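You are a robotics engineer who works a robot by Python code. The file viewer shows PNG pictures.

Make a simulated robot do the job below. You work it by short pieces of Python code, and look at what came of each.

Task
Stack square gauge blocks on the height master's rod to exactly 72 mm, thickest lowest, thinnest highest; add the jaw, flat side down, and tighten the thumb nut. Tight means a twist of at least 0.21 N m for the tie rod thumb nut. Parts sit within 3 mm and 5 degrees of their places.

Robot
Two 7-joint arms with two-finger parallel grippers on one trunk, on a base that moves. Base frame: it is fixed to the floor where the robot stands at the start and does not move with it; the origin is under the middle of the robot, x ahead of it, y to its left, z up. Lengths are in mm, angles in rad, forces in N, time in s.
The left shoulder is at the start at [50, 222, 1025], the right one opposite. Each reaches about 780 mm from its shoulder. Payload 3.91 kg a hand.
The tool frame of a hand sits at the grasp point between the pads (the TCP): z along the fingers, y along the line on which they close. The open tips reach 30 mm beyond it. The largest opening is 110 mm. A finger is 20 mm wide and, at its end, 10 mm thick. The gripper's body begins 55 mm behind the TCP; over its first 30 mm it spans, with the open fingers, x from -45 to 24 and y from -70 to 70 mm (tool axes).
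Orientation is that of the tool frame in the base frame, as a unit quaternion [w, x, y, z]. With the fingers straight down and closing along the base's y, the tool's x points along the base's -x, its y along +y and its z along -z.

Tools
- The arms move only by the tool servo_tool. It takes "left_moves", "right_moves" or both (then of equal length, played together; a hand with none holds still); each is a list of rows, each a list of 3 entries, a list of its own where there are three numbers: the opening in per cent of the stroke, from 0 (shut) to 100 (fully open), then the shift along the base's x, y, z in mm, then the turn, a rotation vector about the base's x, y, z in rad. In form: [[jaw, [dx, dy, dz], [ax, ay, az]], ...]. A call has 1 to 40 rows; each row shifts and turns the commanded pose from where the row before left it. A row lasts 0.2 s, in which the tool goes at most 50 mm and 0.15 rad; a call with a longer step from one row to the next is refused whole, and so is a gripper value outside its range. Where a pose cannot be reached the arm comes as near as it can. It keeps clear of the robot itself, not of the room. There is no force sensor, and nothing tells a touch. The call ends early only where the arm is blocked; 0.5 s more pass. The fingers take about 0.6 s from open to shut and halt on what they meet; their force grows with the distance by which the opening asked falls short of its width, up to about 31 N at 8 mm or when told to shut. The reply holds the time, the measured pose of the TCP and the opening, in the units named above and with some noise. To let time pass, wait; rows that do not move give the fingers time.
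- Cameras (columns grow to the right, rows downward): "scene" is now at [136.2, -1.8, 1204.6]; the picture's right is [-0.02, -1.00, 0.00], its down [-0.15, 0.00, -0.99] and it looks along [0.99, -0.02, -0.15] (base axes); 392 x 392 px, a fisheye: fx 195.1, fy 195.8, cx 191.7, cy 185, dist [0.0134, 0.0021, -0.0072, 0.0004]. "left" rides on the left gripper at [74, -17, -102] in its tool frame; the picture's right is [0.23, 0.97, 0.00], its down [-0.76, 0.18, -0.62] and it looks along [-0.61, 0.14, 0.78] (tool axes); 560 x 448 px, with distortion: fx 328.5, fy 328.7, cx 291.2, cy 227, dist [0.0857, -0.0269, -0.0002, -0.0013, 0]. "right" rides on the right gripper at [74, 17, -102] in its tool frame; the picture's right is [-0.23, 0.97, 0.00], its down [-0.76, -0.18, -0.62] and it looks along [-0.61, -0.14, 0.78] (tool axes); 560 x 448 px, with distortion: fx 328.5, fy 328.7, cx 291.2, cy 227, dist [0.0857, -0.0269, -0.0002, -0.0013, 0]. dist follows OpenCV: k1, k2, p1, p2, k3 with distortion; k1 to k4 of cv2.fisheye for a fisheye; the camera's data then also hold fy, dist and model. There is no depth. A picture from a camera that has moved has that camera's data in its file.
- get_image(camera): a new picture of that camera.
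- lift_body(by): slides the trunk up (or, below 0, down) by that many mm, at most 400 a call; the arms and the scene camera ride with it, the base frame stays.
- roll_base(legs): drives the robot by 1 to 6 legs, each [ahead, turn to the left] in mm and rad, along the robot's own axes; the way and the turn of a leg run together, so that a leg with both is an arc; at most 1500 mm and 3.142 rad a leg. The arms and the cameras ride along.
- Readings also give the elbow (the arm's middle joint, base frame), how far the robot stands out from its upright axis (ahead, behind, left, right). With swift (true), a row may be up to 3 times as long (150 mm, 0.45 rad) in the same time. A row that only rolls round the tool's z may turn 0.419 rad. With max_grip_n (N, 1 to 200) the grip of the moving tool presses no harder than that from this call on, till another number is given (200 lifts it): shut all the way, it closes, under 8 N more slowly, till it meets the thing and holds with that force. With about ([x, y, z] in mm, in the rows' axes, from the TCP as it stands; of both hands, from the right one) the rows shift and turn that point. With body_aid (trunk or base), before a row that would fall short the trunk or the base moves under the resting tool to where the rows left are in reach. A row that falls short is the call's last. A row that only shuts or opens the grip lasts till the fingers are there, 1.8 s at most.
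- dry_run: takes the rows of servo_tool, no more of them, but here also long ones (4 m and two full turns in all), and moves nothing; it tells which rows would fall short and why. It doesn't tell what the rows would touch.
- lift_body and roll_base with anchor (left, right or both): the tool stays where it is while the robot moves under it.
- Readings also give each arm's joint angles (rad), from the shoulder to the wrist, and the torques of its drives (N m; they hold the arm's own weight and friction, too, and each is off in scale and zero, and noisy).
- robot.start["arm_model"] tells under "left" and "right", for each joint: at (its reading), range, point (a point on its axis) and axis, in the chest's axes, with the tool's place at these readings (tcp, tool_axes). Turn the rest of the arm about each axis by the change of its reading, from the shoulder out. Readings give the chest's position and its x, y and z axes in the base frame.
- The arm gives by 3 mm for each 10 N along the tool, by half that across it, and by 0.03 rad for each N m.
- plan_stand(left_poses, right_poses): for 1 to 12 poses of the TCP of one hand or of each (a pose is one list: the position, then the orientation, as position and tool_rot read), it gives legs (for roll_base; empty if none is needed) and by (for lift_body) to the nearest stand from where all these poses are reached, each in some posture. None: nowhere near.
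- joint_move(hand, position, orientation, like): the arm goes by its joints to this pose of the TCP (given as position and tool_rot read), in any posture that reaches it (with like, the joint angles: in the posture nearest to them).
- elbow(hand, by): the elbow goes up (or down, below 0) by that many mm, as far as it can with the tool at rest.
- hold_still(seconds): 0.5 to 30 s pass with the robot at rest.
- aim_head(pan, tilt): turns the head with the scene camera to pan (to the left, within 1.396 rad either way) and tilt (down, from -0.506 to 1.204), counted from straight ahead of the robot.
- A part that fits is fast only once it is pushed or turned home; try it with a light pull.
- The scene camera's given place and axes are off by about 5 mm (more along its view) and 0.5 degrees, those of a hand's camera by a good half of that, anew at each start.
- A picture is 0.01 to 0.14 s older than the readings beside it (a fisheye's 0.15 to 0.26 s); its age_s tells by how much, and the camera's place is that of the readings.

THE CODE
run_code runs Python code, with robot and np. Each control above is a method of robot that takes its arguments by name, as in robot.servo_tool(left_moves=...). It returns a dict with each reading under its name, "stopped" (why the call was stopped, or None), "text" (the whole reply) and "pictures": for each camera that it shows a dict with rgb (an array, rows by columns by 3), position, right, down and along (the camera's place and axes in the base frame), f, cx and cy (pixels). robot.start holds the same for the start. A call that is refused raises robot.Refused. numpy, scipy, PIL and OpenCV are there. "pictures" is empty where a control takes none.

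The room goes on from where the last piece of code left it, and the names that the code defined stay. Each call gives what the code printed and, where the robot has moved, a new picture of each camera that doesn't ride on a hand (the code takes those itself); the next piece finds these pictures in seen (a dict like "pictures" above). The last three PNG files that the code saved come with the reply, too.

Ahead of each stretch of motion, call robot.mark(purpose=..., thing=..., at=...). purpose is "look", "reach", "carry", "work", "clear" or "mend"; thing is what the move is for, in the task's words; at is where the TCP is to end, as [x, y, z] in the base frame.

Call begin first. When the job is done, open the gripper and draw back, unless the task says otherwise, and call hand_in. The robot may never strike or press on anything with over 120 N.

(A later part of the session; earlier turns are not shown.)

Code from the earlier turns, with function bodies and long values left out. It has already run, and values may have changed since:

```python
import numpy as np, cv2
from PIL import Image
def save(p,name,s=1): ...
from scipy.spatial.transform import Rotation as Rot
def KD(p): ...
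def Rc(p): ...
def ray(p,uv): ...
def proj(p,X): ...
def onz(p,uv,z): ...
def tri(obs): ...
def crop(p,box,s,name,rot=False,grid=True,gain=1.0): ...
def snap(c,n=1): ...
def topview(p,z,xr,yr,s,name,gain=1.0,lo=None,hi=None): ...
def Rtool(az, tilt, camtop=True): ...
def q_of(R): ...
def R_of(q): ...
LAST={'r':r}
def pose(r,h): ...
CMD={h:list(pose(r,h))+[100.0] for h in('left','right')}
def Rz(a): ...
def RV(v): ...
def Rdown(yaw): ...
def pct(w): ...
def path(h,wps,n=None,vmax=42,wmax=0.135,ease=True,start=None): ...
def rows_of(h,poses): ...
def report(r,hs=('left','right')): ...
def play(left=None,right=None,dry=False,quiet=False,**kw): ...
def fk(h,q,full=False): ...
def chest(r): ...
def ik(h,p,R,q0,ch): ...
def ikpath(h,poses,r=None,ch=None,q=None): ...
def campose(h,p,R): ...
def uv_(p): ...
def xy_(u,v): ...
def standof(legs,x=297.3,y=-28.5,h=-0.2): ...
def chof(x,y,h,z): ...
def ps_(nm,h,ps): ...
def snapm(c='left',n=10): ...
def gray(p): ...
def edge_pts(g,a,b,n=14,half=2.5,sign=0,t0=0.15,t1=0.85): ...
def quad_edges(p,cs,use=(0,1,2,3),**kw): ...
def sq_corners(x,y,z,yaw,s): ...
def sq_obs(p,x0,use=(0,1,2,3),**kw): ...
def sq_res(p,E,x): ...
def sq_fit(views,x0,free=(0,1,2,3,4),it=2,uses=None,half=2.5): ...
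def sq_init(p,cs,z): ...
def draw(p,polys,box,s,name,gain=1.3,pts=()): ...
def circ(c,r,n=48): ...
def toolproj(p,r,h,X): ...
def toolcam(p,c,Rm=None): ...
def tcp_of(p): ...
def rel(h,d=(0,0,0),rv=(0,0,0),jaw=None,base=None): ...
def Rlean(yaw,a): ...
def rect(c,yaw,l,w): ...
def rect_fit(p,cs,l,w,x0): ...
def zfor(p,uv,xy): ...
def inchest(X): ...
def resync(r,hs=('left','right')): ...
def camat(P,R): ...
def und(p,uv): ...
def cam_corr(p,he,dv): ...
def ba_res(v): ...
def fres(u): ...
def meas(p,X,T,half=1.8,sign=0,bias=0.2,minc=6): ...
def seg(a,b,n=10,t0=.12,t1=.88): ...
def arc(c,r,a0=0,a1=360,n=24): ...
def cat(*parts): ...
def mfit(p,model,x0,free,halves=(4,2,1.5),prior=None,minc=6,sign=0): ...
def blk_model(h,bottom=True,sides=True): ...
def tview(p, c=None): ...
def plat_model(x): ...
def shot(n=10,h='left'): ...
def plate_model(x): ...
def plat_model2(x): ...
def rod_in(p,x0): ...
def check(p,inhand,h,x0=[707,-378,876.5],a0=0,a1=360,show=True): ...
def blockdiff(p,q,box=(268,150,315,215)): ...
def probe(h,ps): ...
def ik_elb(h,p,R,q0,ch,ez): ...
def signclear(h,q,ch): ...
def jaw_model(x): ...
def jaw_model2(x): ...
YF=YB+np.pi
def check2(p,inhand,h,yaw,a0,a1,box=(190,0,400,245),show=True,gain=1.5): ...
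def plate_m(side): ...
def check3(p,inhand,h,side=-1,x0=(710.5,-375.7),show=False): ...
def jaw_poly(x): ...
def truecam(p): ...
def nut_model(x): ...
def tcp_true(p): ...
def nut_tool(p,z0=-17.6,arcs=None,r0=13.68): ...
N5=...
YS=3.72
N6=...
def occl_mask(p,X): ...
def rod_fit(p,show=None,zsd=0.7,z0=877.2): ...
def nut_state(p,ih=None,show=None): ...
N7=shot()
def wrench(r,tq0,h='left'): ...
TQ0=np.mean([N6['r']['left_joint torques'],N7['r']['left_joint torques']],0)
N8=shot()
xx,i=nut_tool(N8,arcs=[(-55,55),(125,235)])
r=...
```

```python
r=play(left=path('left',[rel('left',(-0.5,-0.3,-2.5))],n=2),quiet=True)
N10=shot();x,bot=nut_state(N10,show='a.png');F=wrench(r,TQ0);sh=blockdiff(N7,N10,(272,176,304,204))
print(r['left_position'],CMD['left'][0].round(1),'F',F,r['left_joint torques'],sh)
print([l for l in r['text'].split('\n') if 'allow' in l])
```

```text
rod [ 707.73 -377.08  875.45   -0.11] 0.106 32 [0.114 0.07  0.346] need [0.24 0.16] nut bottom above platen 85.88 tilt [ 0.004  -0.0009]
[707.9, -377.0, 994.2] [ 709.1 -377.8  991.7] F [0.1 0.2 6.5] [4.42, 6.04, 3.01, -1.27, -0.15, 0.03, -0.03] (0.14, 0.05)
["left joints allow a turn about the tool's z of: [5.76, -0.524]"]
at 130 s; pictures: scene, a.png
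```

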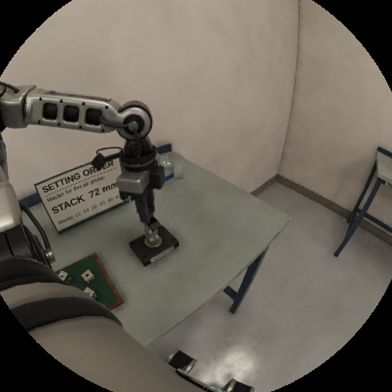

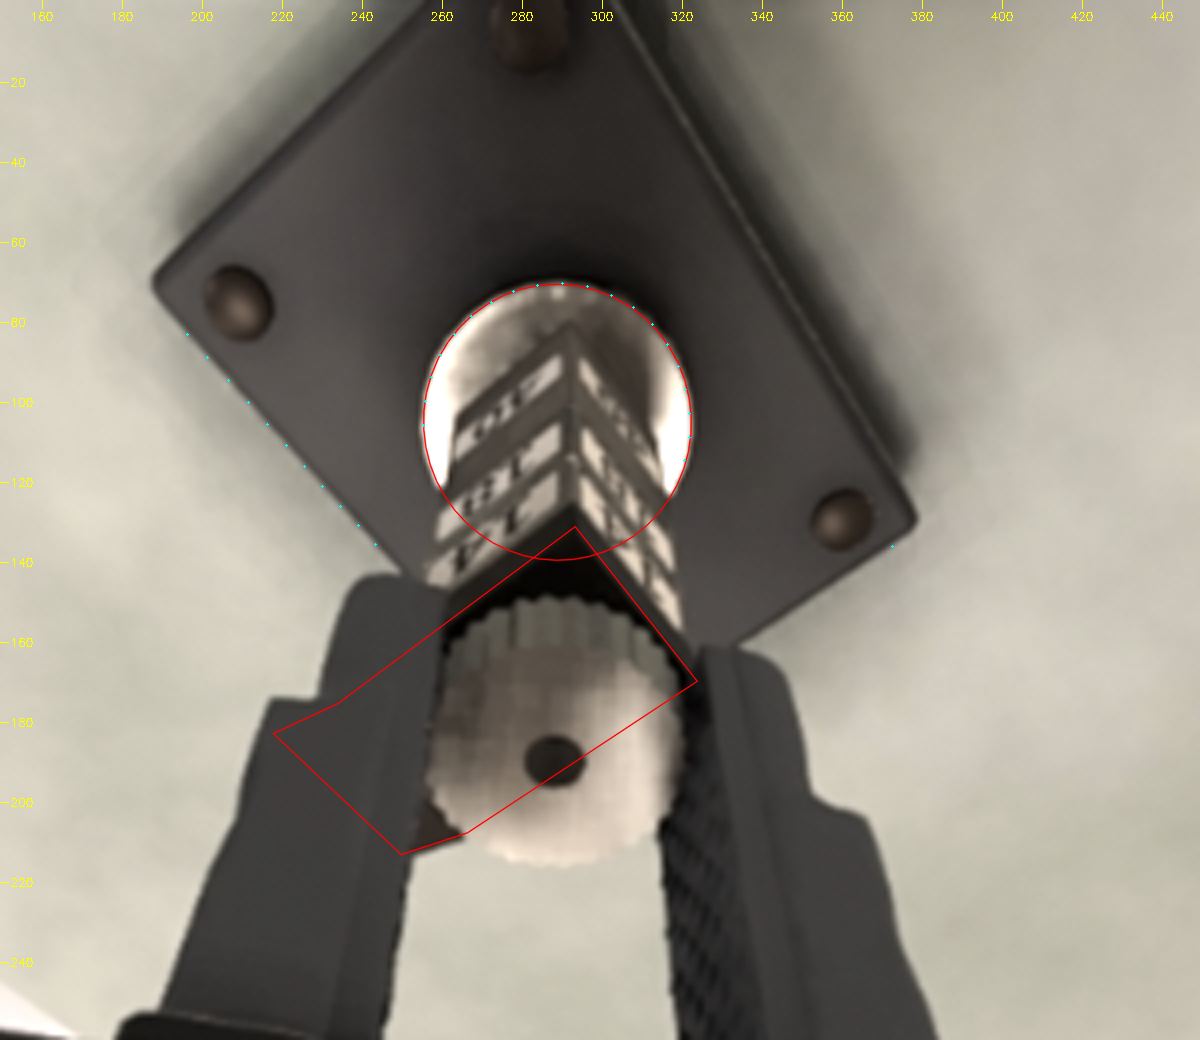

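```python
robot.mark(purpose='work',thing='thumb nut',at=[709,-377,989])
YAW=YS
AX=CMD['left'][0][:2]+(Rz(YS)@[0.8,0.12,0])[:2];print(AX)
def turn_slow(ang,dz,n,off=(0.8,0.12)):
    global YAW
    c=CMD['left'];ps=[]
    for k in range(1,n+1):
        y=YAW+ang*k/n
        ps.append([np.r_[AX-(Rz(y)@[off[0],off[1],0])[:2],c[0][2]+dz*k/n],Rz(ang*k/n)@c[1],c[2]])
    r=play(left=ps,quiet=True);YAW+=ang;return r
def status(r,show=None):
    p=shot(6);F=wrench(r,TQ0)
    print('yaw',round(YAW,2),'pos',r['left_position'],'cmd',CMD['left'][0].round(1),'F',F,'q7',r['left_joint angles'][6],'tq7',r['left_joint torques'][6],'roterr',Rot.from_matrix(pose(r,'left')[1]@CMD['left'][1].T).as_rotvec().round(3),'w',r['left_width'],r['stopped'])
    return p
print(Rot.from_matrix(CMD['left'][1]@Rdown(YS).T).as_rotvec())
CMD_tilt=Rot.from_matrix(CMD['left'][1]@Rdown(YS).T).as_rotvec()
r=turn_slow(-2.25,0.4,15)
T1=status(r);x,bot=nut_state(T1,show='a.png')
xx,i=nut_tool(T1,arcs=[(-55,55),(125,235)]);print(xx.round(2),blockdiff(N7,T1,(272,176,304,204)))
```

```text
[ 708.46733271 -378.37021086]
[-0.003    -0.0005    0.000003]
yaw 1.47 pos [708.2, -377.6, 993.3] cmd [ 708.5 -379.2  992.1] F [2.  2.3 6.9] q7 0.527 tq7 -0.13 roterr [-0.002 -0.008  0.002] w 26.3 None
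rod [ 708.27 -376.76  876.66   -0.11] 0.088 38 [0.034 0.076 0.271] need [-0.26 -0.45] nut bottom above platen 84.7 tilt [ 0.0024 -0.0003]
[  0.36   0.03 -15.83   3.34] (0.0, -0.12)
at 133 s; pictures: scene, a.png
```

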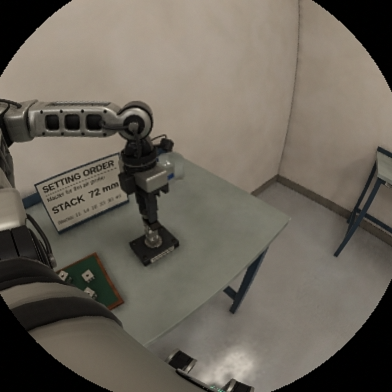

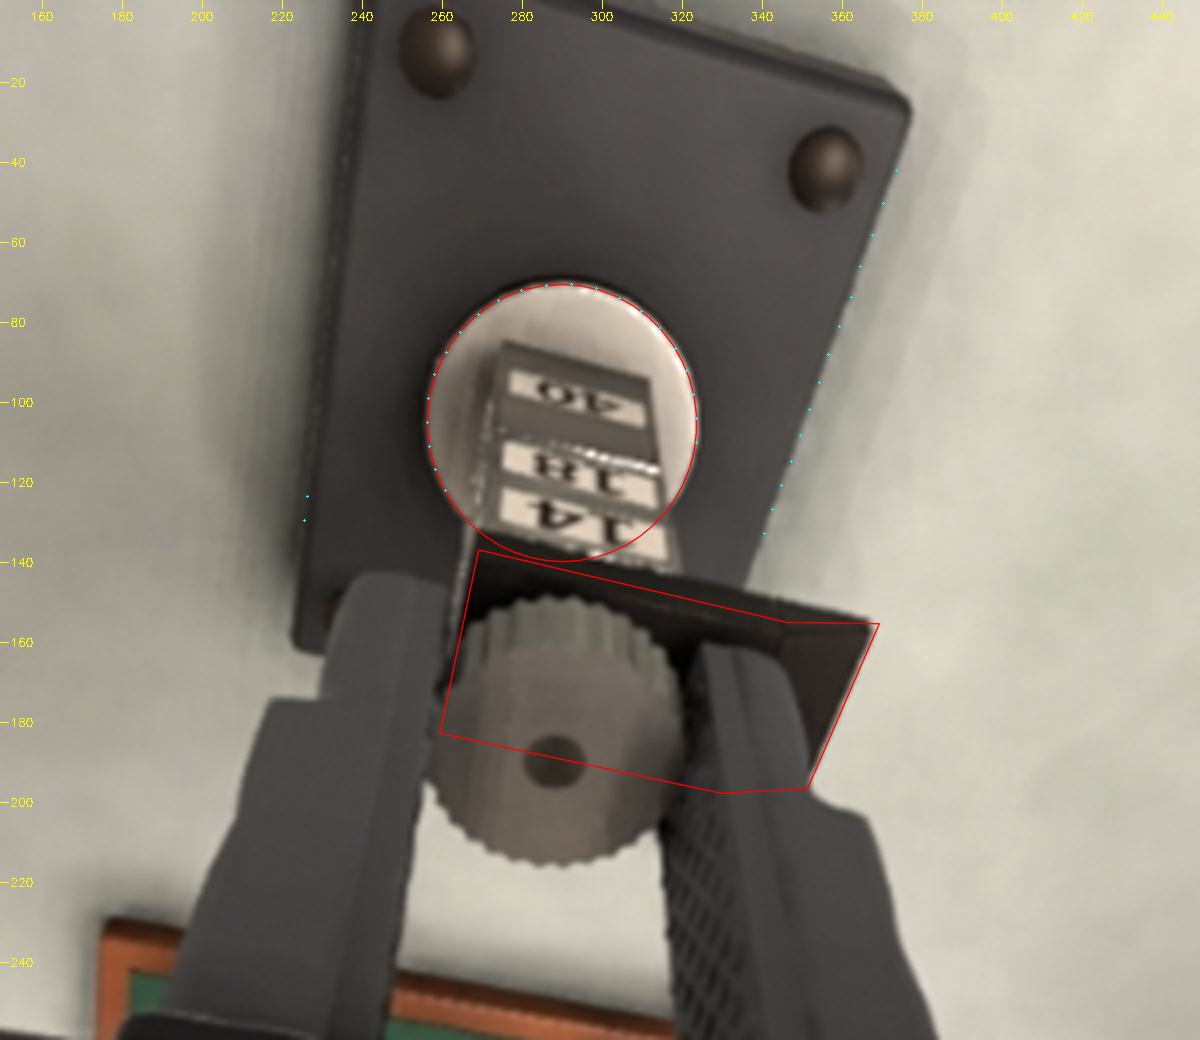

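```python
AX=AX+[-0.1,0.4]
r=turn_slow(-3.3,-0.2,22,off=(0.6,0.1))
T2=status(r);x,bot=nut_state(T2,show='a.png')
xx,i=nut_tool(T2,arcs=[(-55,55),(125,235)]);print(xx.round(2),blockdiff(N7,T2,(272,176,304,204)))
print([l for l in r['text'].split('\n') if 'allow' in l])
```

```text
yaw -1.83 pos [706.8, -377.7, 992.8] cmd [ 708.4 -377.4  991.9] F [ 1.9 -1.5  4.7] q7 -2.742 tq7 -0.16 roterr [-0.003  0.002  0.004] w 26.4 None
rod [ 709.62 -376.58  877.27   -0.11] 0.114 53 [0.031 0.058 0.171] need [0.2  0.52] nut bottom above platen 84.02 tilt [ 0.0048 -0.0052]
[  0.62   0.11 -15.86   3.33] (-0.13, 0.3)
["left joints allow a turn about the tool's z of: [0.175, -6.109]"]
at 138 s; pictures: scene, a.png
```

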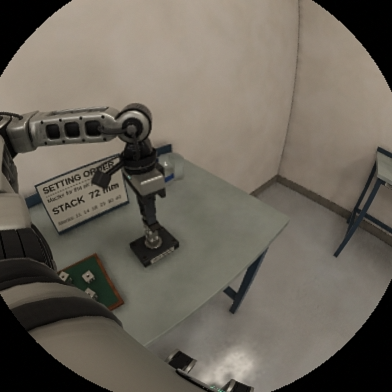

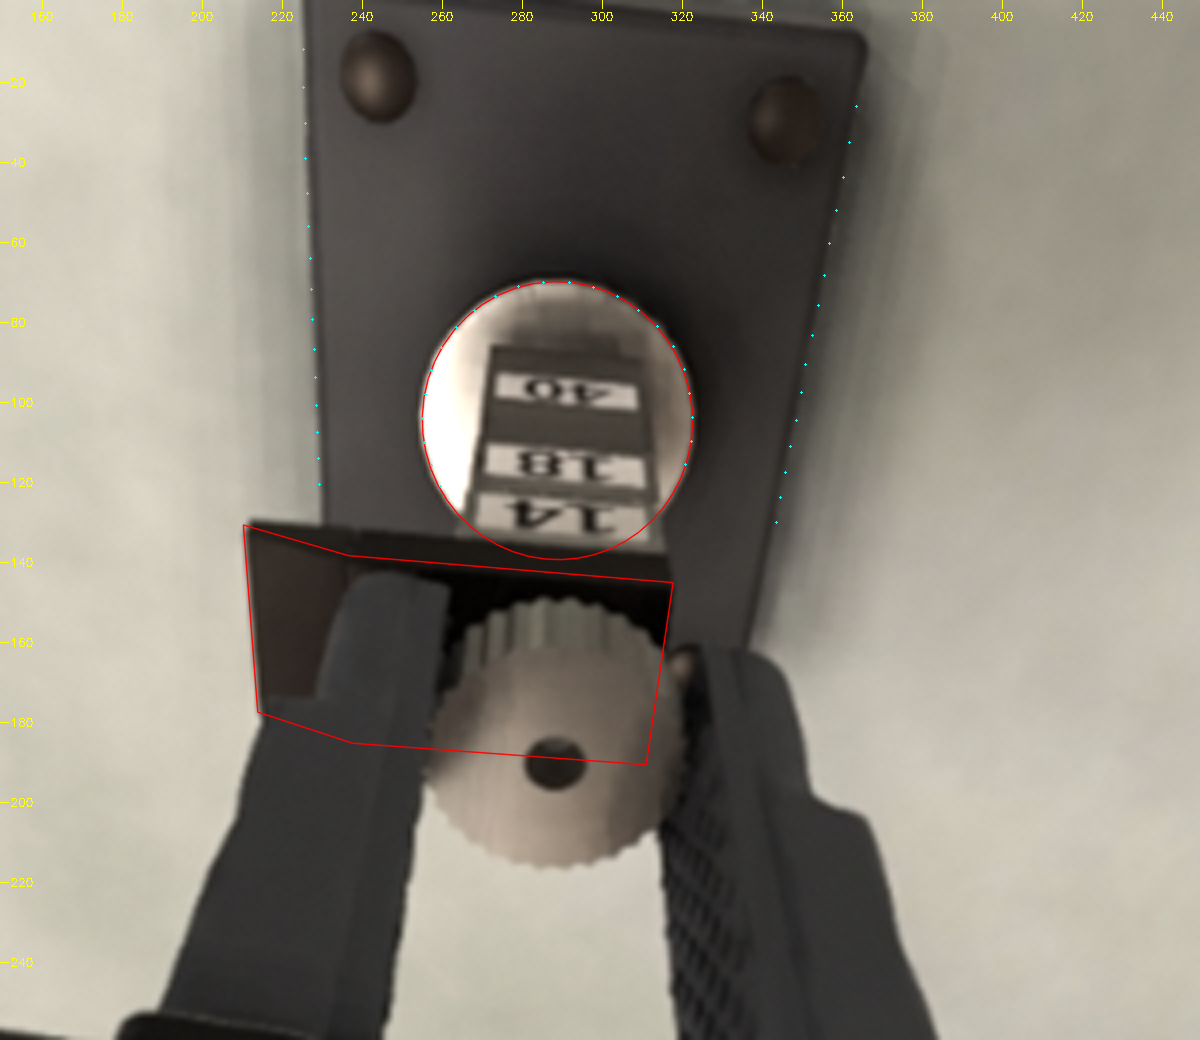

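```python
AX=np.array([708.0,-377.7])
up=[np.r_[AX,996.0],Rdown(YAW),0]
r=play(left=path('left',[up],n=2),quiet=True);T3=status(r)
print('hand rose by',round(r['left_position'][2]-992.8,1),blockdiff(T2,T3,(272,176,304,204)))
def roll(ang,step=0.41,jaw=None):
    global YAW
    n=int(np.ceil(abs(ang)/step));c=CMD['left'];j=c[2] if jaw is None else jaw
    ps=[[c[0],Rz(ang*k/n)@c[1],j] for k in range(1,n+1)];YAW+=ang;return ps
OPEN=pct(37)
o=[rel('left',jaw=OPEN)]*2
r=play(left=o+roll(5.6,jaw=OPEN),quiet=True);T4=status(r)
xn,i=nut_tool(T4,z0=-20);print('nut in tool',xn.round(2),round(i['rms'],3),i['n'])
x,bot=nut_state(T4,ih=xn[:3],show='a.png')
```

```text
yaw -1.83 pos [706.9, -377.8, 992.9] cmd [ 708.  -377.7  996. ] F [ 1.3 -4.6 -9.9] q7 -2.744 tq7 -0.09 roterr [-0.    -0.     0.005] w 26.4 None
hand rose by 0.1 (0.13, -0.03)
yaw 3.77 pos [706.8, -376.1, 995.6] cmd [ 708.  -377.7  996. ] F [ 0.2 -0.1  1.1] q7 2.77 tq7 0.0 roterr [0.002 0.001 0.002] w 36.4 None
nut in tool [  0.51   1.47 -18.41   3.35] 0.147 74
rod [ 709.22 -378.76  874.96   -0.11] 0.112 31 [0.115 0.083 0.415] need [ 0.19 -0.12] nut bottom above platen 85.72 tilt [0.0011 0.0026]
at 142 s; pictures: scene, a.png
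```

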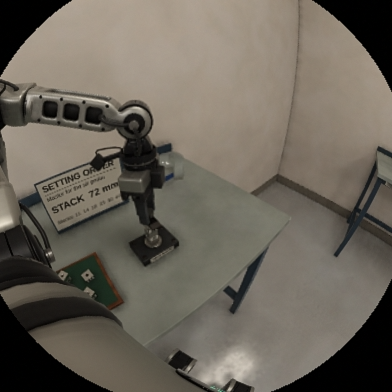

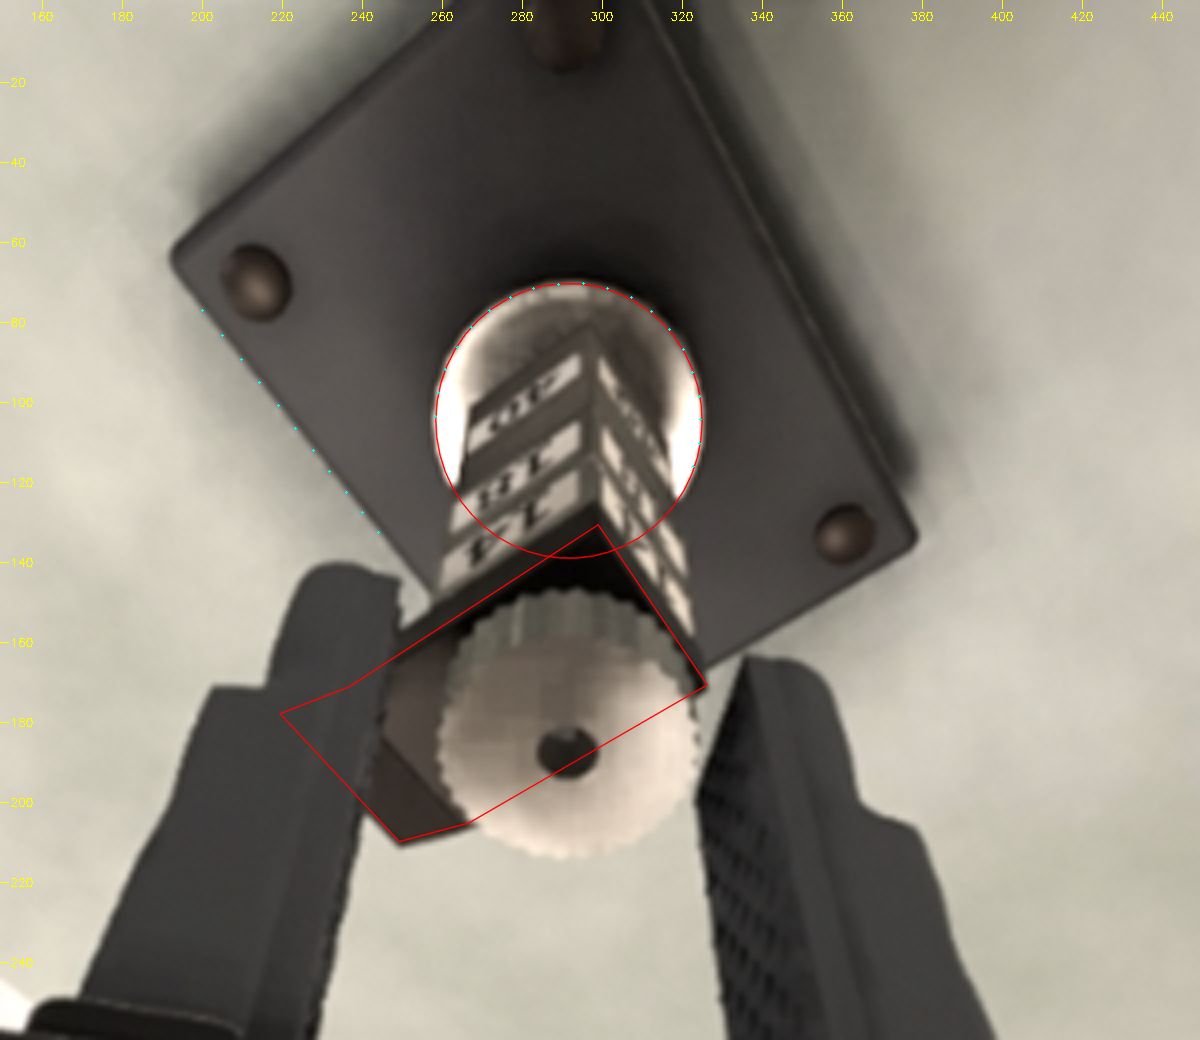

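```python
def grip(d=(0,0,0),**kw):
    a=rel('left',d,jaw=pct(32))
    return play(left=[a]+[rel('left',jaw=0,base=a)]*3,quiet=True,**kw)
r=grip((0.4,-1.1,0),max_grip_n=20);G1=status(r);z_a=r['left_position'][2]
r=play(left=path('left',[rel('left',(0,0,-0.8))],n=1)+roll(-5.6,0.35,),quiet=True) if False else None
YAW=3.77
c=rel('left',(0,0,-0.8));n=16
r=play(left=[c]+[[c[0],Rz(-5.6*k/n)@c[1],0] for k in range(1,n+1)],quiet=True);YAW-=5.6
T5=status(r);print('dz',round(r['left_position'][2]-z_a,2))
x,bot=nut_state(T5,ih=np.array([0.3,0.1,-18.4]),show='a.png')
for p in(G1,T5):
    xn,i=nut_tool(p,z0=-18.4,arcs=[(-55,55),(125,235)]);print('nut in tool',xn.round(2),round(i['rms'],3),i['n'])
```

```text
yaw 3.77 pos [707.1, -378.9, 995.3] cmd [ 708.4 -378.8  996. ] F [-0.  -0.5  0.3] q7 2.768 tq7 -0.11 roterr [0.002 0.001 0.002] w 27.1 None
yaw -1.83 pos [708.2, -378.6, 994.6] cmd [ 708.4 -378.8  995.2] F [ 2.4  1.8 -0. ] q7 -2.749 tq7 -0.07 roterr [ 0.006 -0.001  0.003] w 26.8 None
dz -0.7
rod [ 708.91 -375.87  876.48   -0.11] 0.155 53 [0.036 0.06  0.197] need [0.27 0.69] nut bottom above platen 83.49 tilt [0.0014 0.0069]
nut in tool [ -1.13   0.02 -17.25   3.31] 0.163 53
nut in tool [ -0.55   0.06 -17.34   3.34] 0.117 47
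at 147 s; pictures: scene, a.png
```

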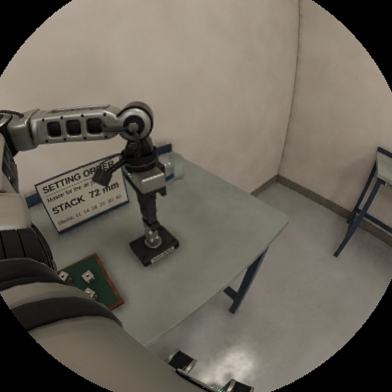

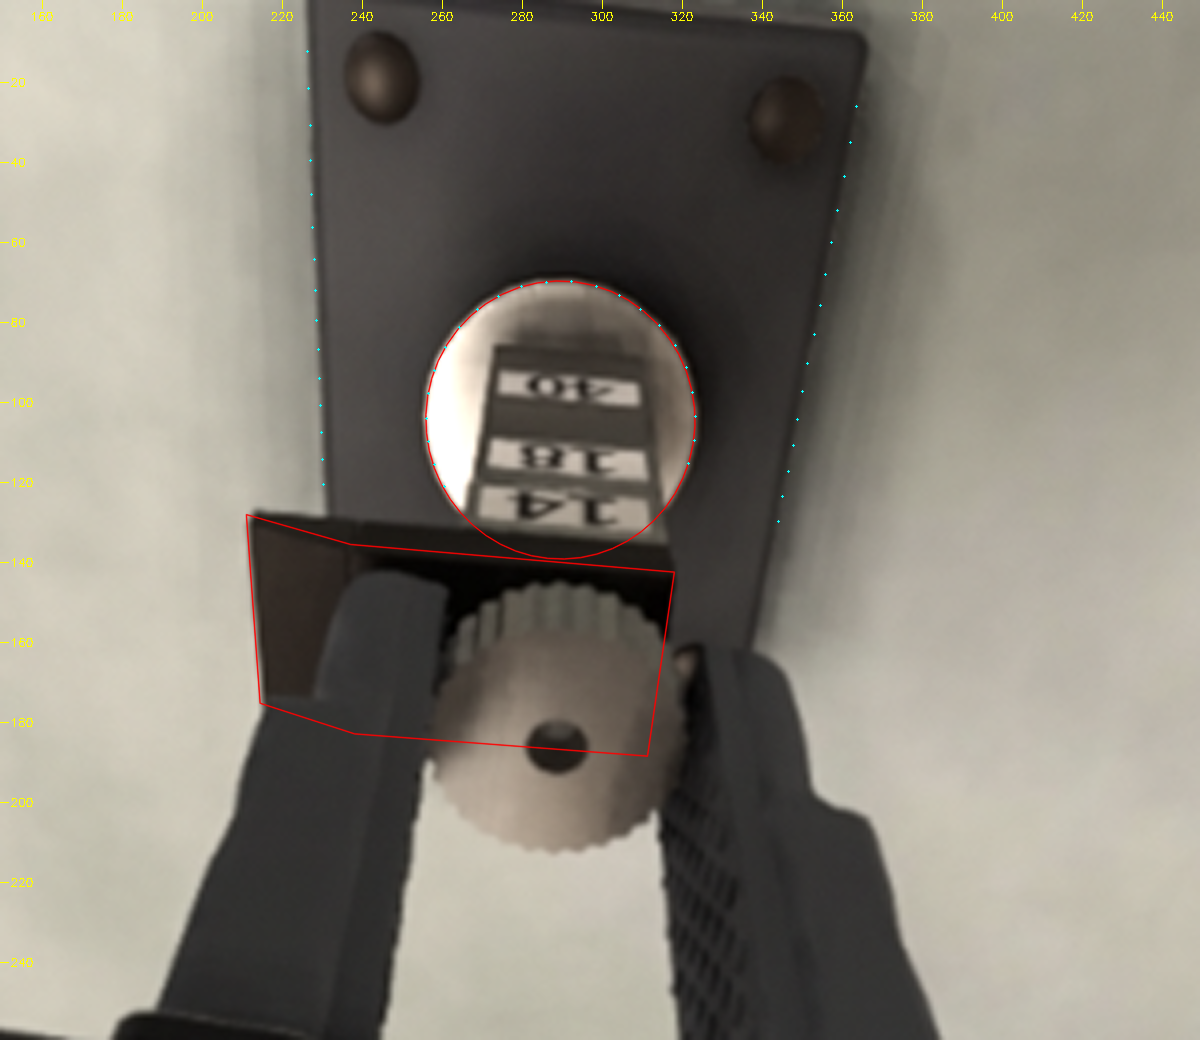

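```python
def stroke(ang=-5.6,dz=-0.9,dxy=(0,0),step=0.35):
    global YAW
    o=[rel('left',(dxy[0],dxy[1],0),jaw=OPEN)]*2;c=o[-1];n=int(np.ceil((3.77-YAW)/0.41));back=3.77-YAW
    ps=o+[[c[0],Rz(back*k/n)@c[1],OPEN if k<n else pct(33)] for k in range(1,n+1)]
    e=ps[-1];ps+=[[e[0],e[1],0]]*4
    r=play(left=ps,quiet=True);YAW=3.77;G=status(r);z_a=r['left_position'][2]
    c=rel('left',(0,0,dz));n=int(np.ceil(abs(ang)/step))
    r=play(left=[c]+[[c[0],Rz(ang*k/n)@c[1],0] for k in range(1,n+1)],quiet=True);YAW+=ang
    T=status(r);print('   dz',round(r['left_position'][2]-z_a,2))
    for p in(G,T):
        xn,i=nut_tool(p,z0=-18,arcs=[(-55,55),(125,235)]);print('   nut in tool',xn.round(2),round(i['rms'],3),i['n'])
    return G,T
TS=[T2,T5]
for k in range(2):
    G,T=stroke(dxy=(0.4,0.5) if k==0 else (0,0));TS.append(T)
    if T['r']['left_joint torques'][6]<-0.28 or T['r']['stopped']: break
x,bot=nut_state(T,ih=np.array([0,0.1,-18]),show='a.png')
Image.fromarray(np.hstack([draw(p,[],(274,172,304,202),10,None,gain=2.2) for p in TS])).save('b.png')
```

```text
yaw 3.77 pos [709.4, -377.8, 992.8] cmd [ 708.8 -378.3  995.2] F [ 0.1 -0.4 -0.1] q7 2.782 tq7 -0.1 roterr [-0.003  0.003  0.004] w 27.2 None
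yaw -1.83 pos [708.2, -377.6, 993.3] cmd [ 708.8 -378.3  994.3] F [-1.5  1.5 -2. ] q7 -2.749 tq7 -0.21 roterr [0.002 0.001 0.003] w 27.2 None
   dz 0.5
   nut in tool [  0.19   0.07 -17.4    3.32] 0.122 49
   nut in tool [  0.12   0.04 -17.35   3.35] 0.169 51
yaw 3.77 pos [708.4, -378.1, 993.0] cmd [ 708.8 -378.3  994.3] F [ 0.2 -0.6 -0.5] q7 2.784 tq7 -0.1 roterr [-0.002 -0.001  0.002] w 27.2 None
yaw -1.83 pos [708.7, -377.9, 993.6] cmd [ 708.8 -378.3  993.4] F [ 0.5 -0.7  1.3] q7 -2.742 tq7 -0.07 roterr [-0.003  0.     0.004] w 27.2 None
   dz 0.6
   nut in tool [  0.3    0.15 -19.05   3.37] 0.117 48
   nut in tool [ -0.16   0.05 -18.23   3.34] 0.146 51
rod [ 709.02 -377.22  877.5    -0.11] 0.107 53 [0.032 0.059 0.178] need [0.   0.02] nut bottom above platen 82.82 tilt [ 0.0023 -0.0032]
at 165 s; pictures: scene, a.png, b.png
```

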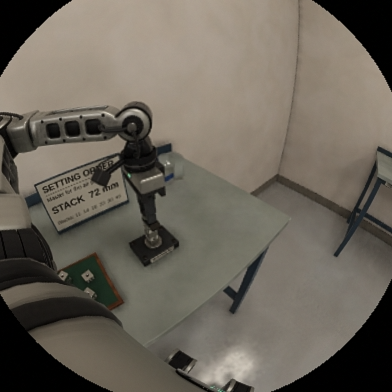

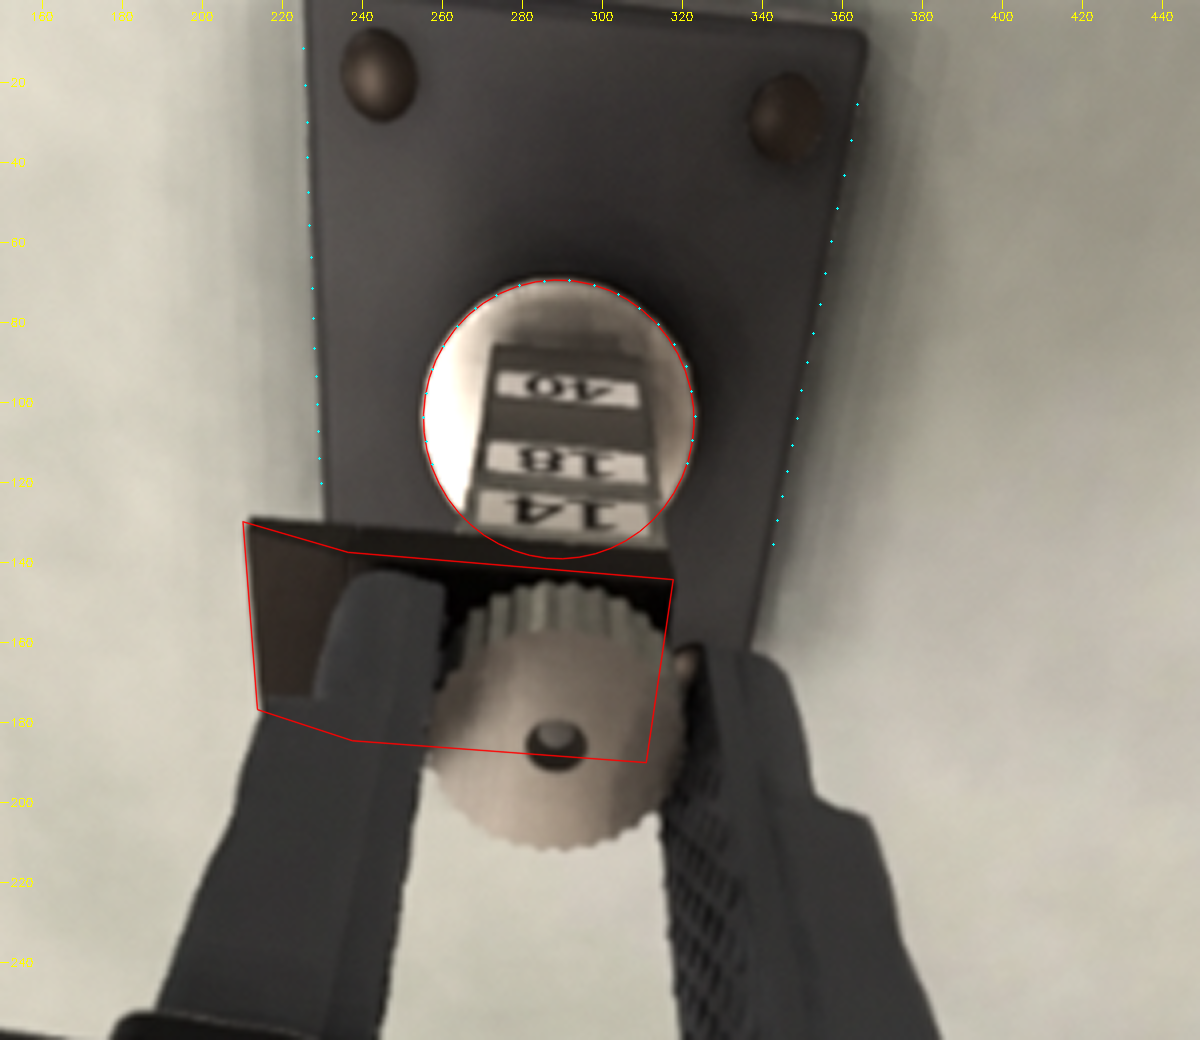

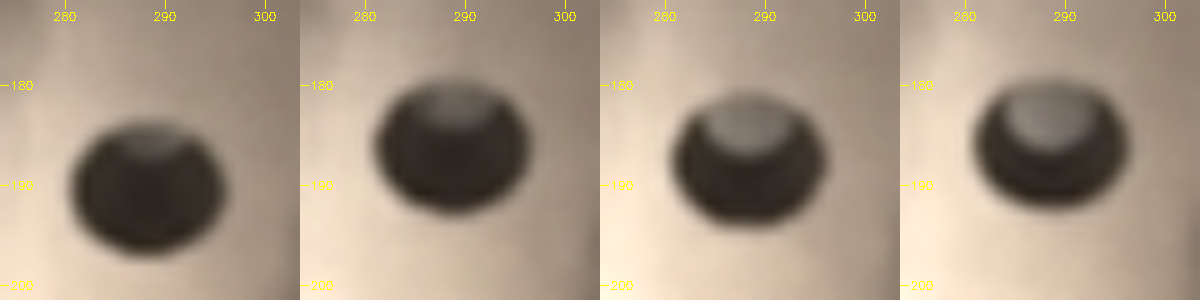

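```python
def rewind(dxy=(0,0),dz=0,to=3.77):
    global YAW
    o=[rel('left',(dxy[0],dxy[1],dz),jaw=OPEN)]*2;c=o[-1];back=to-YAW;n=int(np.ceil(back/0.41))
    ps=o+[[c[0],Rz(back*k/n)@c[1],OPEN if k<n else pct(33)] for k in range(1,n+1)]
    e=ps[-1];ps+=[[e[0],e[1],0]]*4
    r=play(left=ps,quiet=True);YAW=to;return status(r)
def part(ang,dz=0,step=0.35):
    global YAW
    n=int(np.ceil(abs(ang)/step));c=rel('left',(0,0,dz))
    r=play(left=([c] if dz else [])+[[c[0],Rz(ang*k/n)@c[1],0] for k in range(1,n+1)],quiet=True);YAW+=ang
    return status(r)
G=rewind()
PS=[]
for k,(a,dz) in enumerate(((-2.8,-0.8),(-2.8,0))):
    T=part(a,dz);PS.append(T)
    if T['r']['left_joint torques'][6]<-0.26 or T['r']['stopped']: break
TS.append(T)
x,bot=nut_state(T,ih=np.array([0,0.1,-18]),show='a.png')
Image.fromarray(np.hstack([draw(p,[],(274,172,304,202),10,None,gain=2.2) for p in TS[-4:]])).save('b.png')
```

```text
yaw 3.77 pos [708.6, -377.9, 993.8] cmd [ 708.8 -378.3  993.4] F [-2.1  2.1 -0.2] q7 2.789 tq7 -0.05 roterr [0.001 0.004 0.01 ] w 26.9 None
yaw 0.97 pos [708.8, -377.6, 993.5] cmd [ 708.8 -378.3  992.6] F [0.8 0.1 3.1] q7 0.044 tq7 -0.24 roterr [ 0.001 -0.002  0.009] w 26.9 None
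yaw -1.83 pos [707.9, -375.9, 991.4] cmd [ 708.8 -378.3  992.6] F [ 0.9  0.4 -0.6] q7 -2.74 tq7 -0.13 roterr [0.004 0.001 0.01 ] w 27.0 None
rod [ 708.77 -376.95  877.2    -0.11] 0.117 53 [0.032 0.057 0.17 ] need [-0.09 -0.43] nut bottom above platen 81.41 tilt [0.0004 0.0053]
at 174 s; pictures: scene, a.png, b.png
```

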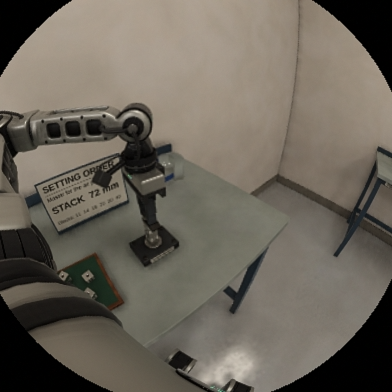

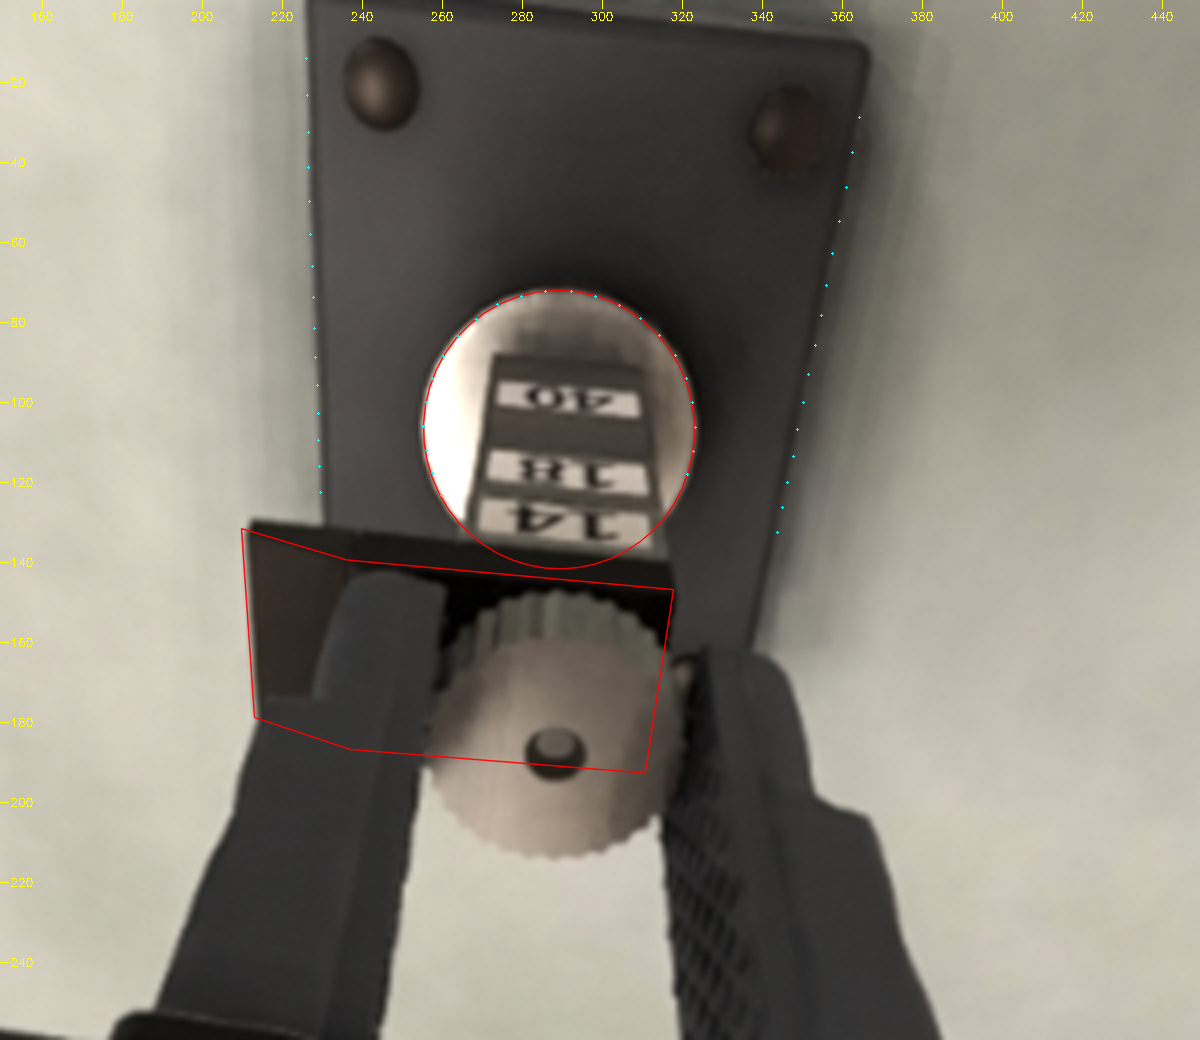

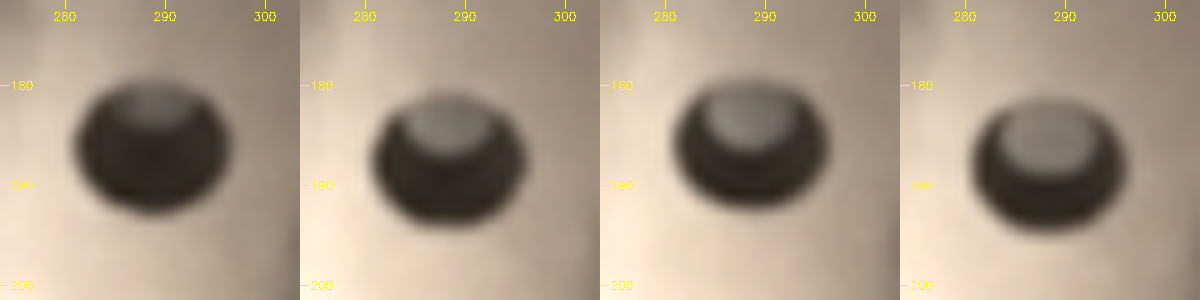

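```python
def jaw_yaw(p,show=None):
    x,i=rod_fit(p);pt=truecam(p);C=(pt['position']-x[:3])@Rz(YF);parts=[]
    for sg in(-1,1):
        if C[1]*sg>12: parts.append(seg([-12,12*sg,-8],[36.3,12*sg,-8],24,.04,.96))
        else: parts+= [seg([-12,12*sg,0],[24,12*sg,0],18,.04,.96),seg([24,12*sg,0],[36.3,12*sg,-5.5],6)]
    parts.append(seg([36.3,-12,-5.5 if C[0]<36 else -8],[36.3,12,-5.5 if C[0]<36 else -8],12))
    X0,T0=cat(*parts);c=x[:3]+[0,0,80]
    uv=proj(pt,X0@Rz(YF).T+c);u,v=uv.T
    m=~(((v>138)&(u>222)&(u<362))|((v>166)&(u>205)&(u<378))|(v>240));X0=X0[m];T0=T0[m]
    if len(X0)<4: return None
    xx,i=mfit(pt,lambda y:(X0@Rz(y[3]).T+y[:3],T0@Rz(y[3]).T),[*c,YF],(0,1,3),halves=(6,3,1.5),prior=lambda y:(y[:2]-c[:2])/0.3,minc=3)
    return round(float(np.degrees(xx[3]-YF)),1),i['n']
print([jaw_yaw(p) for p in(T1,T2,T4,T5,TS[-1])])
G=rewind(dxy=(0,0.2))
PS=[]
for k,(a,dz) in enumerate(((-1.87,-0.7),(-1.87,0),(-1.86,0))):
    T=part(a,dz,0.32);PS.append(T);jy=jaw_yaw(T);print('   jaw',jy)
    if T['r']['left_joint torques'][6]<-0.27 or T['r']['stopped'] or (jy and abs(jy[0])>2.5): break
x,bot=nut_state(T,ih=np.array([0,0.1,-18]),show='a.png')
Image.fromarray(np.hstack([draw(p,[],(274,172,304,202),10,None,gain=2.2) for p in [TS[-1]]+PS])).save('b.png')
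```

```text
[(0.1, 11), (0.3, 33), (8.2, 3), (0.6, 34), (-0.3, 28)]
yaw 3.77 pos [708.6, -378.4, 990.0] cmd [ 708.8 -378.1  992.6] F [ 0.4 -0.5  0.5] q7 2.801 tq7 -0.13 roterr [-0.004  0.001  0.011] w 27.0 None
yaw 1.9 pos [709.2, -377.6, 990.5] cmd [ 708.8 -378.1  991.9] F [-0.3  0.5 -0.6] q7 0.97 tq7 -0.24 roterr [-0.003 -0.     0.009] w 26.8 None
   jaw (95579081566.7, 3)
rod [ 708.38 -377.41  875.81   -0.11] 0.044 31 [0.059 0.066 0.239] need [ 0.02 -0.29] nut bottom above platen 81.08 tilt [ 0.0013 -0.001 ]
at 181 s; pictures: scene, a.png, b.png
```

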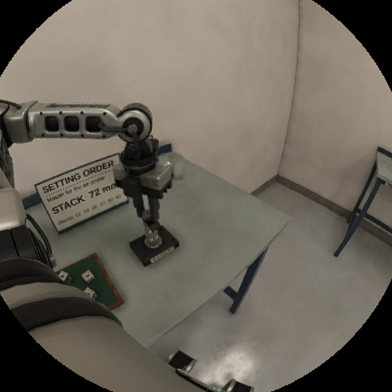

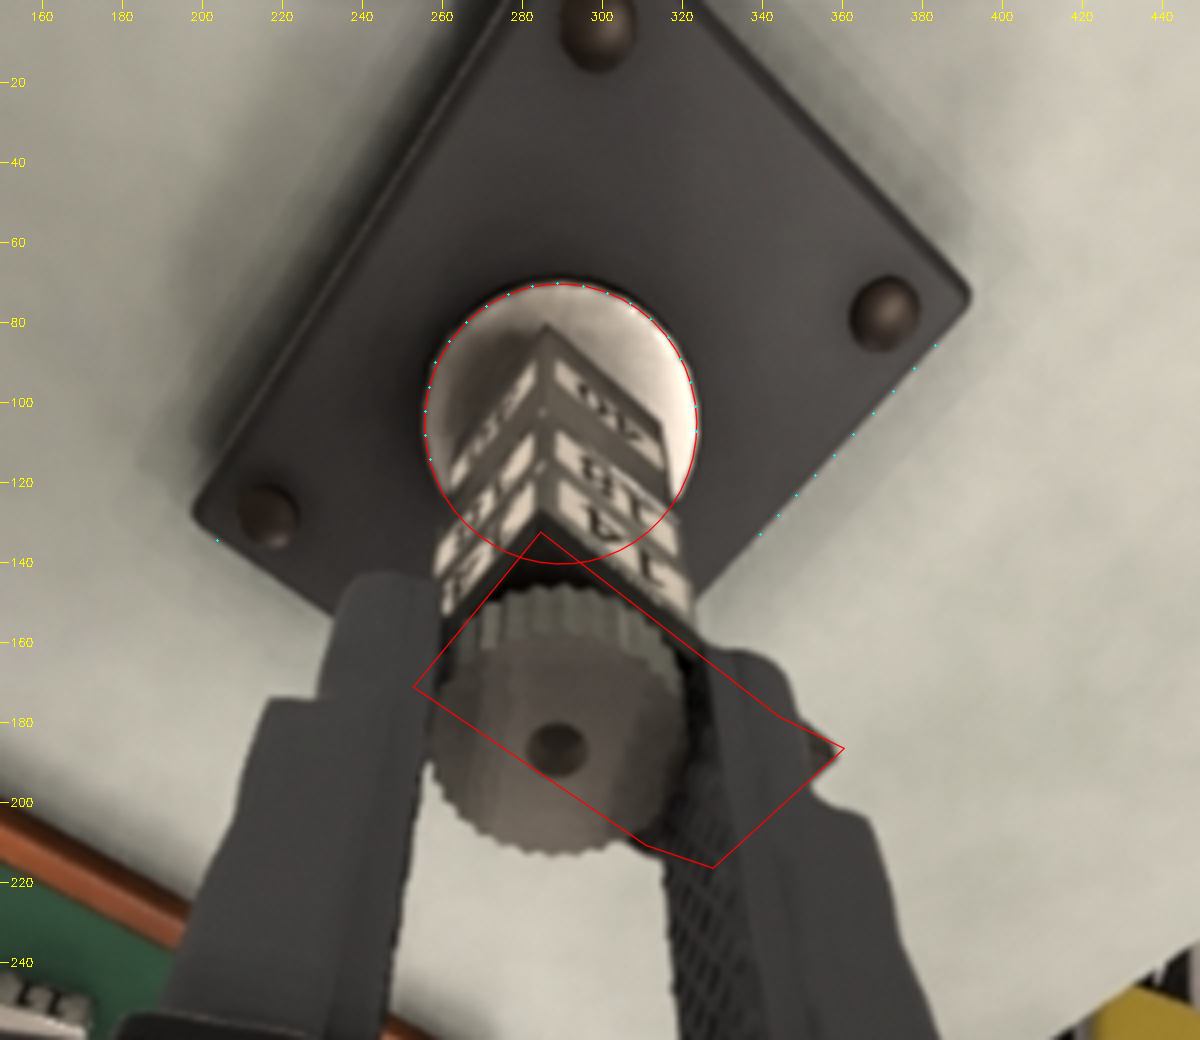

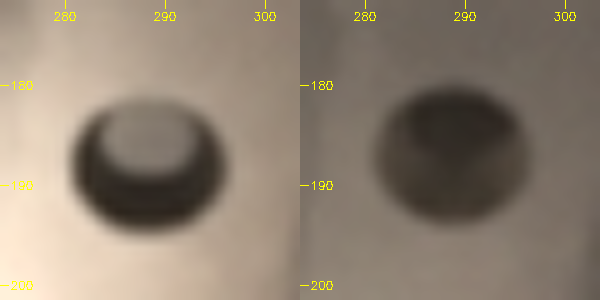

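```python
def jy_ok(p):
    try: j=jaw_yaw(p)
    except Exception as e: return None
    return j if j and j[1]>=9 else None
for k,(a,dz) in enumerate(((-1.25,0),(-1.25,0),(-1.23,0))):
    T=part(a,dz,0.32);PS.append(T);jy=jy_ok(T);print('   jaw',jy)
    if T['r']['left_joint torques'][6]<-0.29 or T['r']['stopped'] or (jy and abs(jy[0])>2.5): break
x,bot=nut_state(T,ih=np.array([0,0.1,-18]),show='a.png')
Image.fromarray(np.hstack([draw(p,[],(274,172,304,202),10,None,gain=2.2) for p in [TS[-1]]+PS[1:]])).save('b.png')
```

```text
yaw 0.65 pos [709.5, -378.1, 990.5] cmd [ 708.8 -378.1  991.9] F [ 0.4 -0.4  1.2] q7 -0.272 tq7 -0.26 roterr [-0.003  0.001  0.008] w 27.1 None
   jaw (-1.4, 28)
yaw -0.6 pos [708.8, -376.8, 989.1] cmd [ 708.8 -378.1  991.9] F [ 0.9 -1.5 -1.4] q7 -1.518 tq7 -0.3 roterr [0.001 0.002 0.012] w 26.7 None
   jaw (-1.9, 28)
rod [ 709.38 -377.47  876.99   -0.11] 0.061 46 [0.119 0.026 0.101] need [-0.46  0.37] nut bottom above platen 80.54 tilt [-0.0023  0.0005]
at 184 s; pictures: scene, a.png, b.png
```

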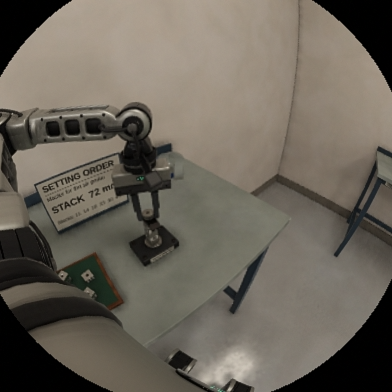

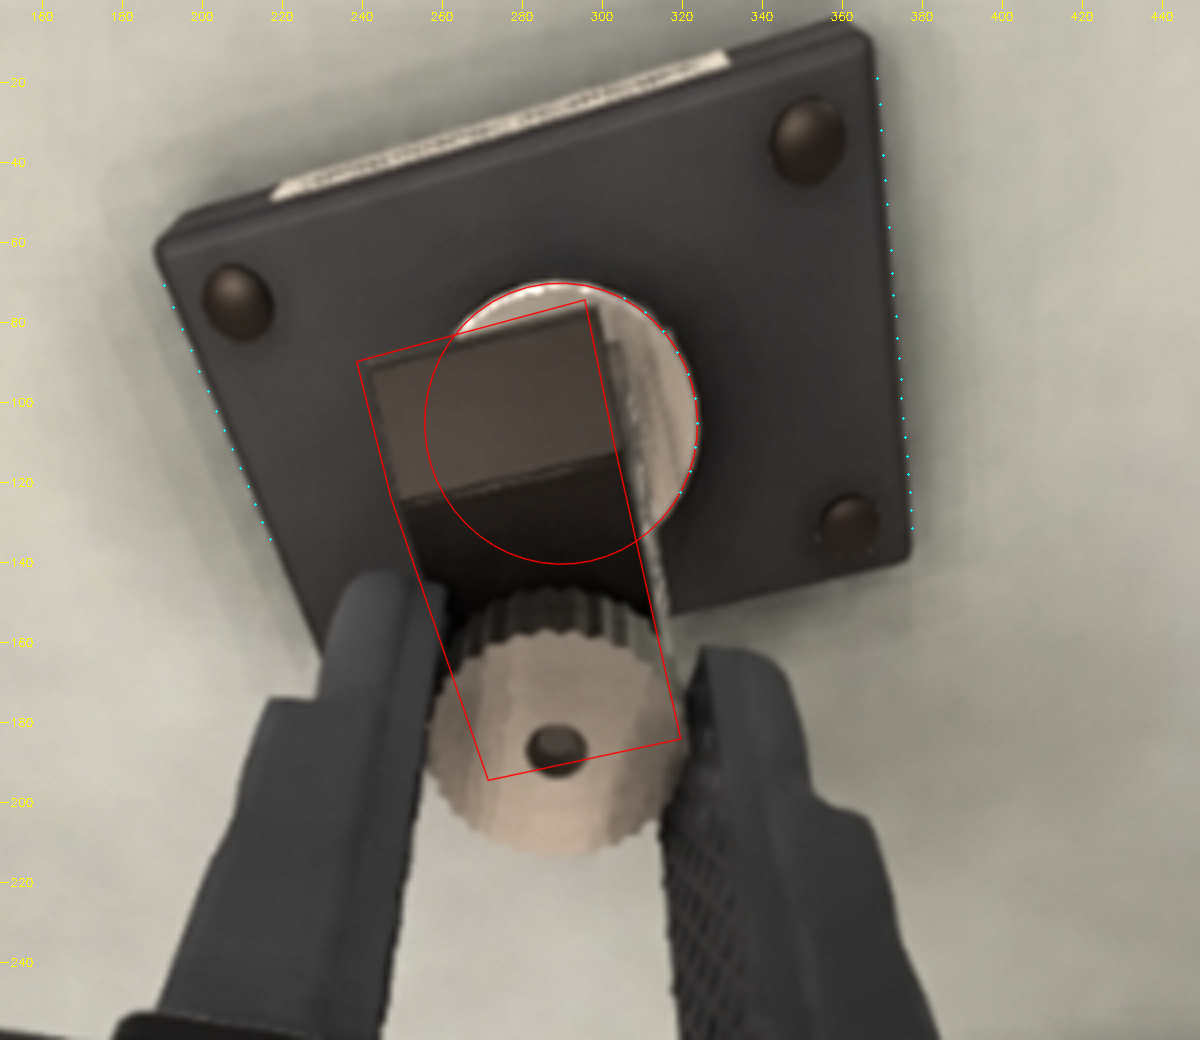

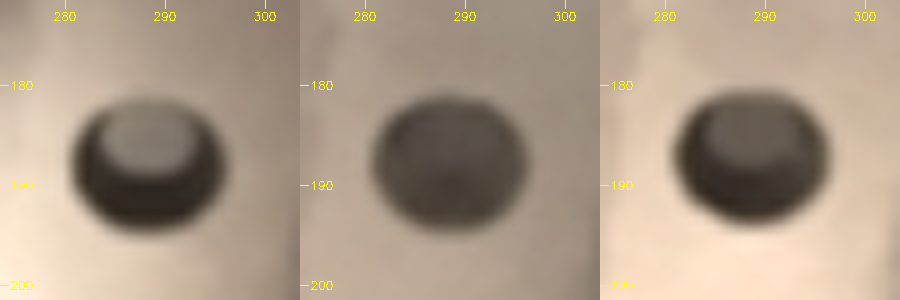

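```python
def knurl(p,N=None,a0=-50,a1=50):
    xn,i=nut_tool(p,z0=-18,arcs=[(-55,55),(125,235)]);pv=tview(p)
    out=[]
    for lo,hi in((a0,a1),(130,230)):
        X,T=arc(xn[:3],13.68,lo,hi,n=200);uv,nr,ok=meas(pv,X,T,half=1.8,minc=0.5)
        W=onz(pv,uv,xn[2])-xn[:3];rr=np.hypot(W[:,0],W[:,1]);th=np.arctan2(W[:,1],W[:,0]);out.append((th[ok],rr[ok]-np.median(rr[ok])))
    th=np.concatenate([o[0] for o in out]);rr=np.clip(np.concatenate([o[1] for o in out]),-.4,.4)
    if N is None: return [(n,round(abs(np.mean(rr*np.exp(1j*n*th))),3)) for n in range(22,42)]
    z=np.mean(rr*np.exp(1j*N*th));return round(float(np.angle(z)/2/np.pi),2),round(float(abs(z)),3),xn[:3].round(2).tolist()
sp=knurl(N5);print(sp);NK=max(sp,key=lambda s:s[1])[0];print(NK)
for nm,p in [('N5',N5),('N7',N7),('T1',T1),('T2',T2),('G1',G1),('T5',T5),('prevEnd',TS[-1]),('G',G)]+[('P%d'%k,p) for k,p in enumerate(PS)]: print(nm,knurl(p,NK))
tq=[]
for k in range(4):
    r=robot.hold_still(seconds=0.5);tq.append(r['left_joint torques'][6])
LAST['r']=r;print(tq,r['left_joint angles'])
```

```text
[(22, np.float64(0.019)), (23, np.float64(0.008)), (24, np.float64(0.009)), (25, np.float64(0.009)), (26, np.float64(0.006)), (27, np.float64(0.004)), (28, np.float64(0.048)), (29, np.float64(0.011)), (30, np.float64(0.082)), (31, np.float64(0.007)), (32, np.float64(0.052)), (33, np.float64(0.007)), (34, np.float64(0.007)), (35, np.float64(0.004)), (36, np.float64(0.02)), (37, np.float64(0.005)), (38, np.float64(0.005)), (39, np.float64(0.009)), (40, np.float64(0.014)), (41, np.float64(0.003))]
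30
N5 (0.33, 0.082, [0.94, 0.16, -16.8])
N7 (0.39, 0.067, [0.38, 0.03, -15.91])
T1 (0.4, 0.071, [0.36, 0.03, -15.84])
T2 (0.41, 0.092, [0.61, 0.11, -15.86])
G1 (-0.27, 0.082, [-1.13, 0.02, -17.24])
T5 (-0.07, 0.082, [-0.56, 0.05, -17.32])
prevEnd (-0.01, 0.078, [0.41, 0.1, -17.41])
G (0.33, 0.064, [-0.3, 0.1, -16.95])
P0 (-0.18, 0.088, [-0.41, 0.1, -16.97])
P1 (-0.36, 0.096, [-0.32, 0.01, -16.43])
P2 (0.46, 0.077, [-0.55, 0.05, -16.59])
[-0.08, -0.14, -0.13, -0.14] [-0.48, 1.864, 0.564, 2.232, -1.323, 1.461, -1.52]
at 186 s; pictures: scene
```

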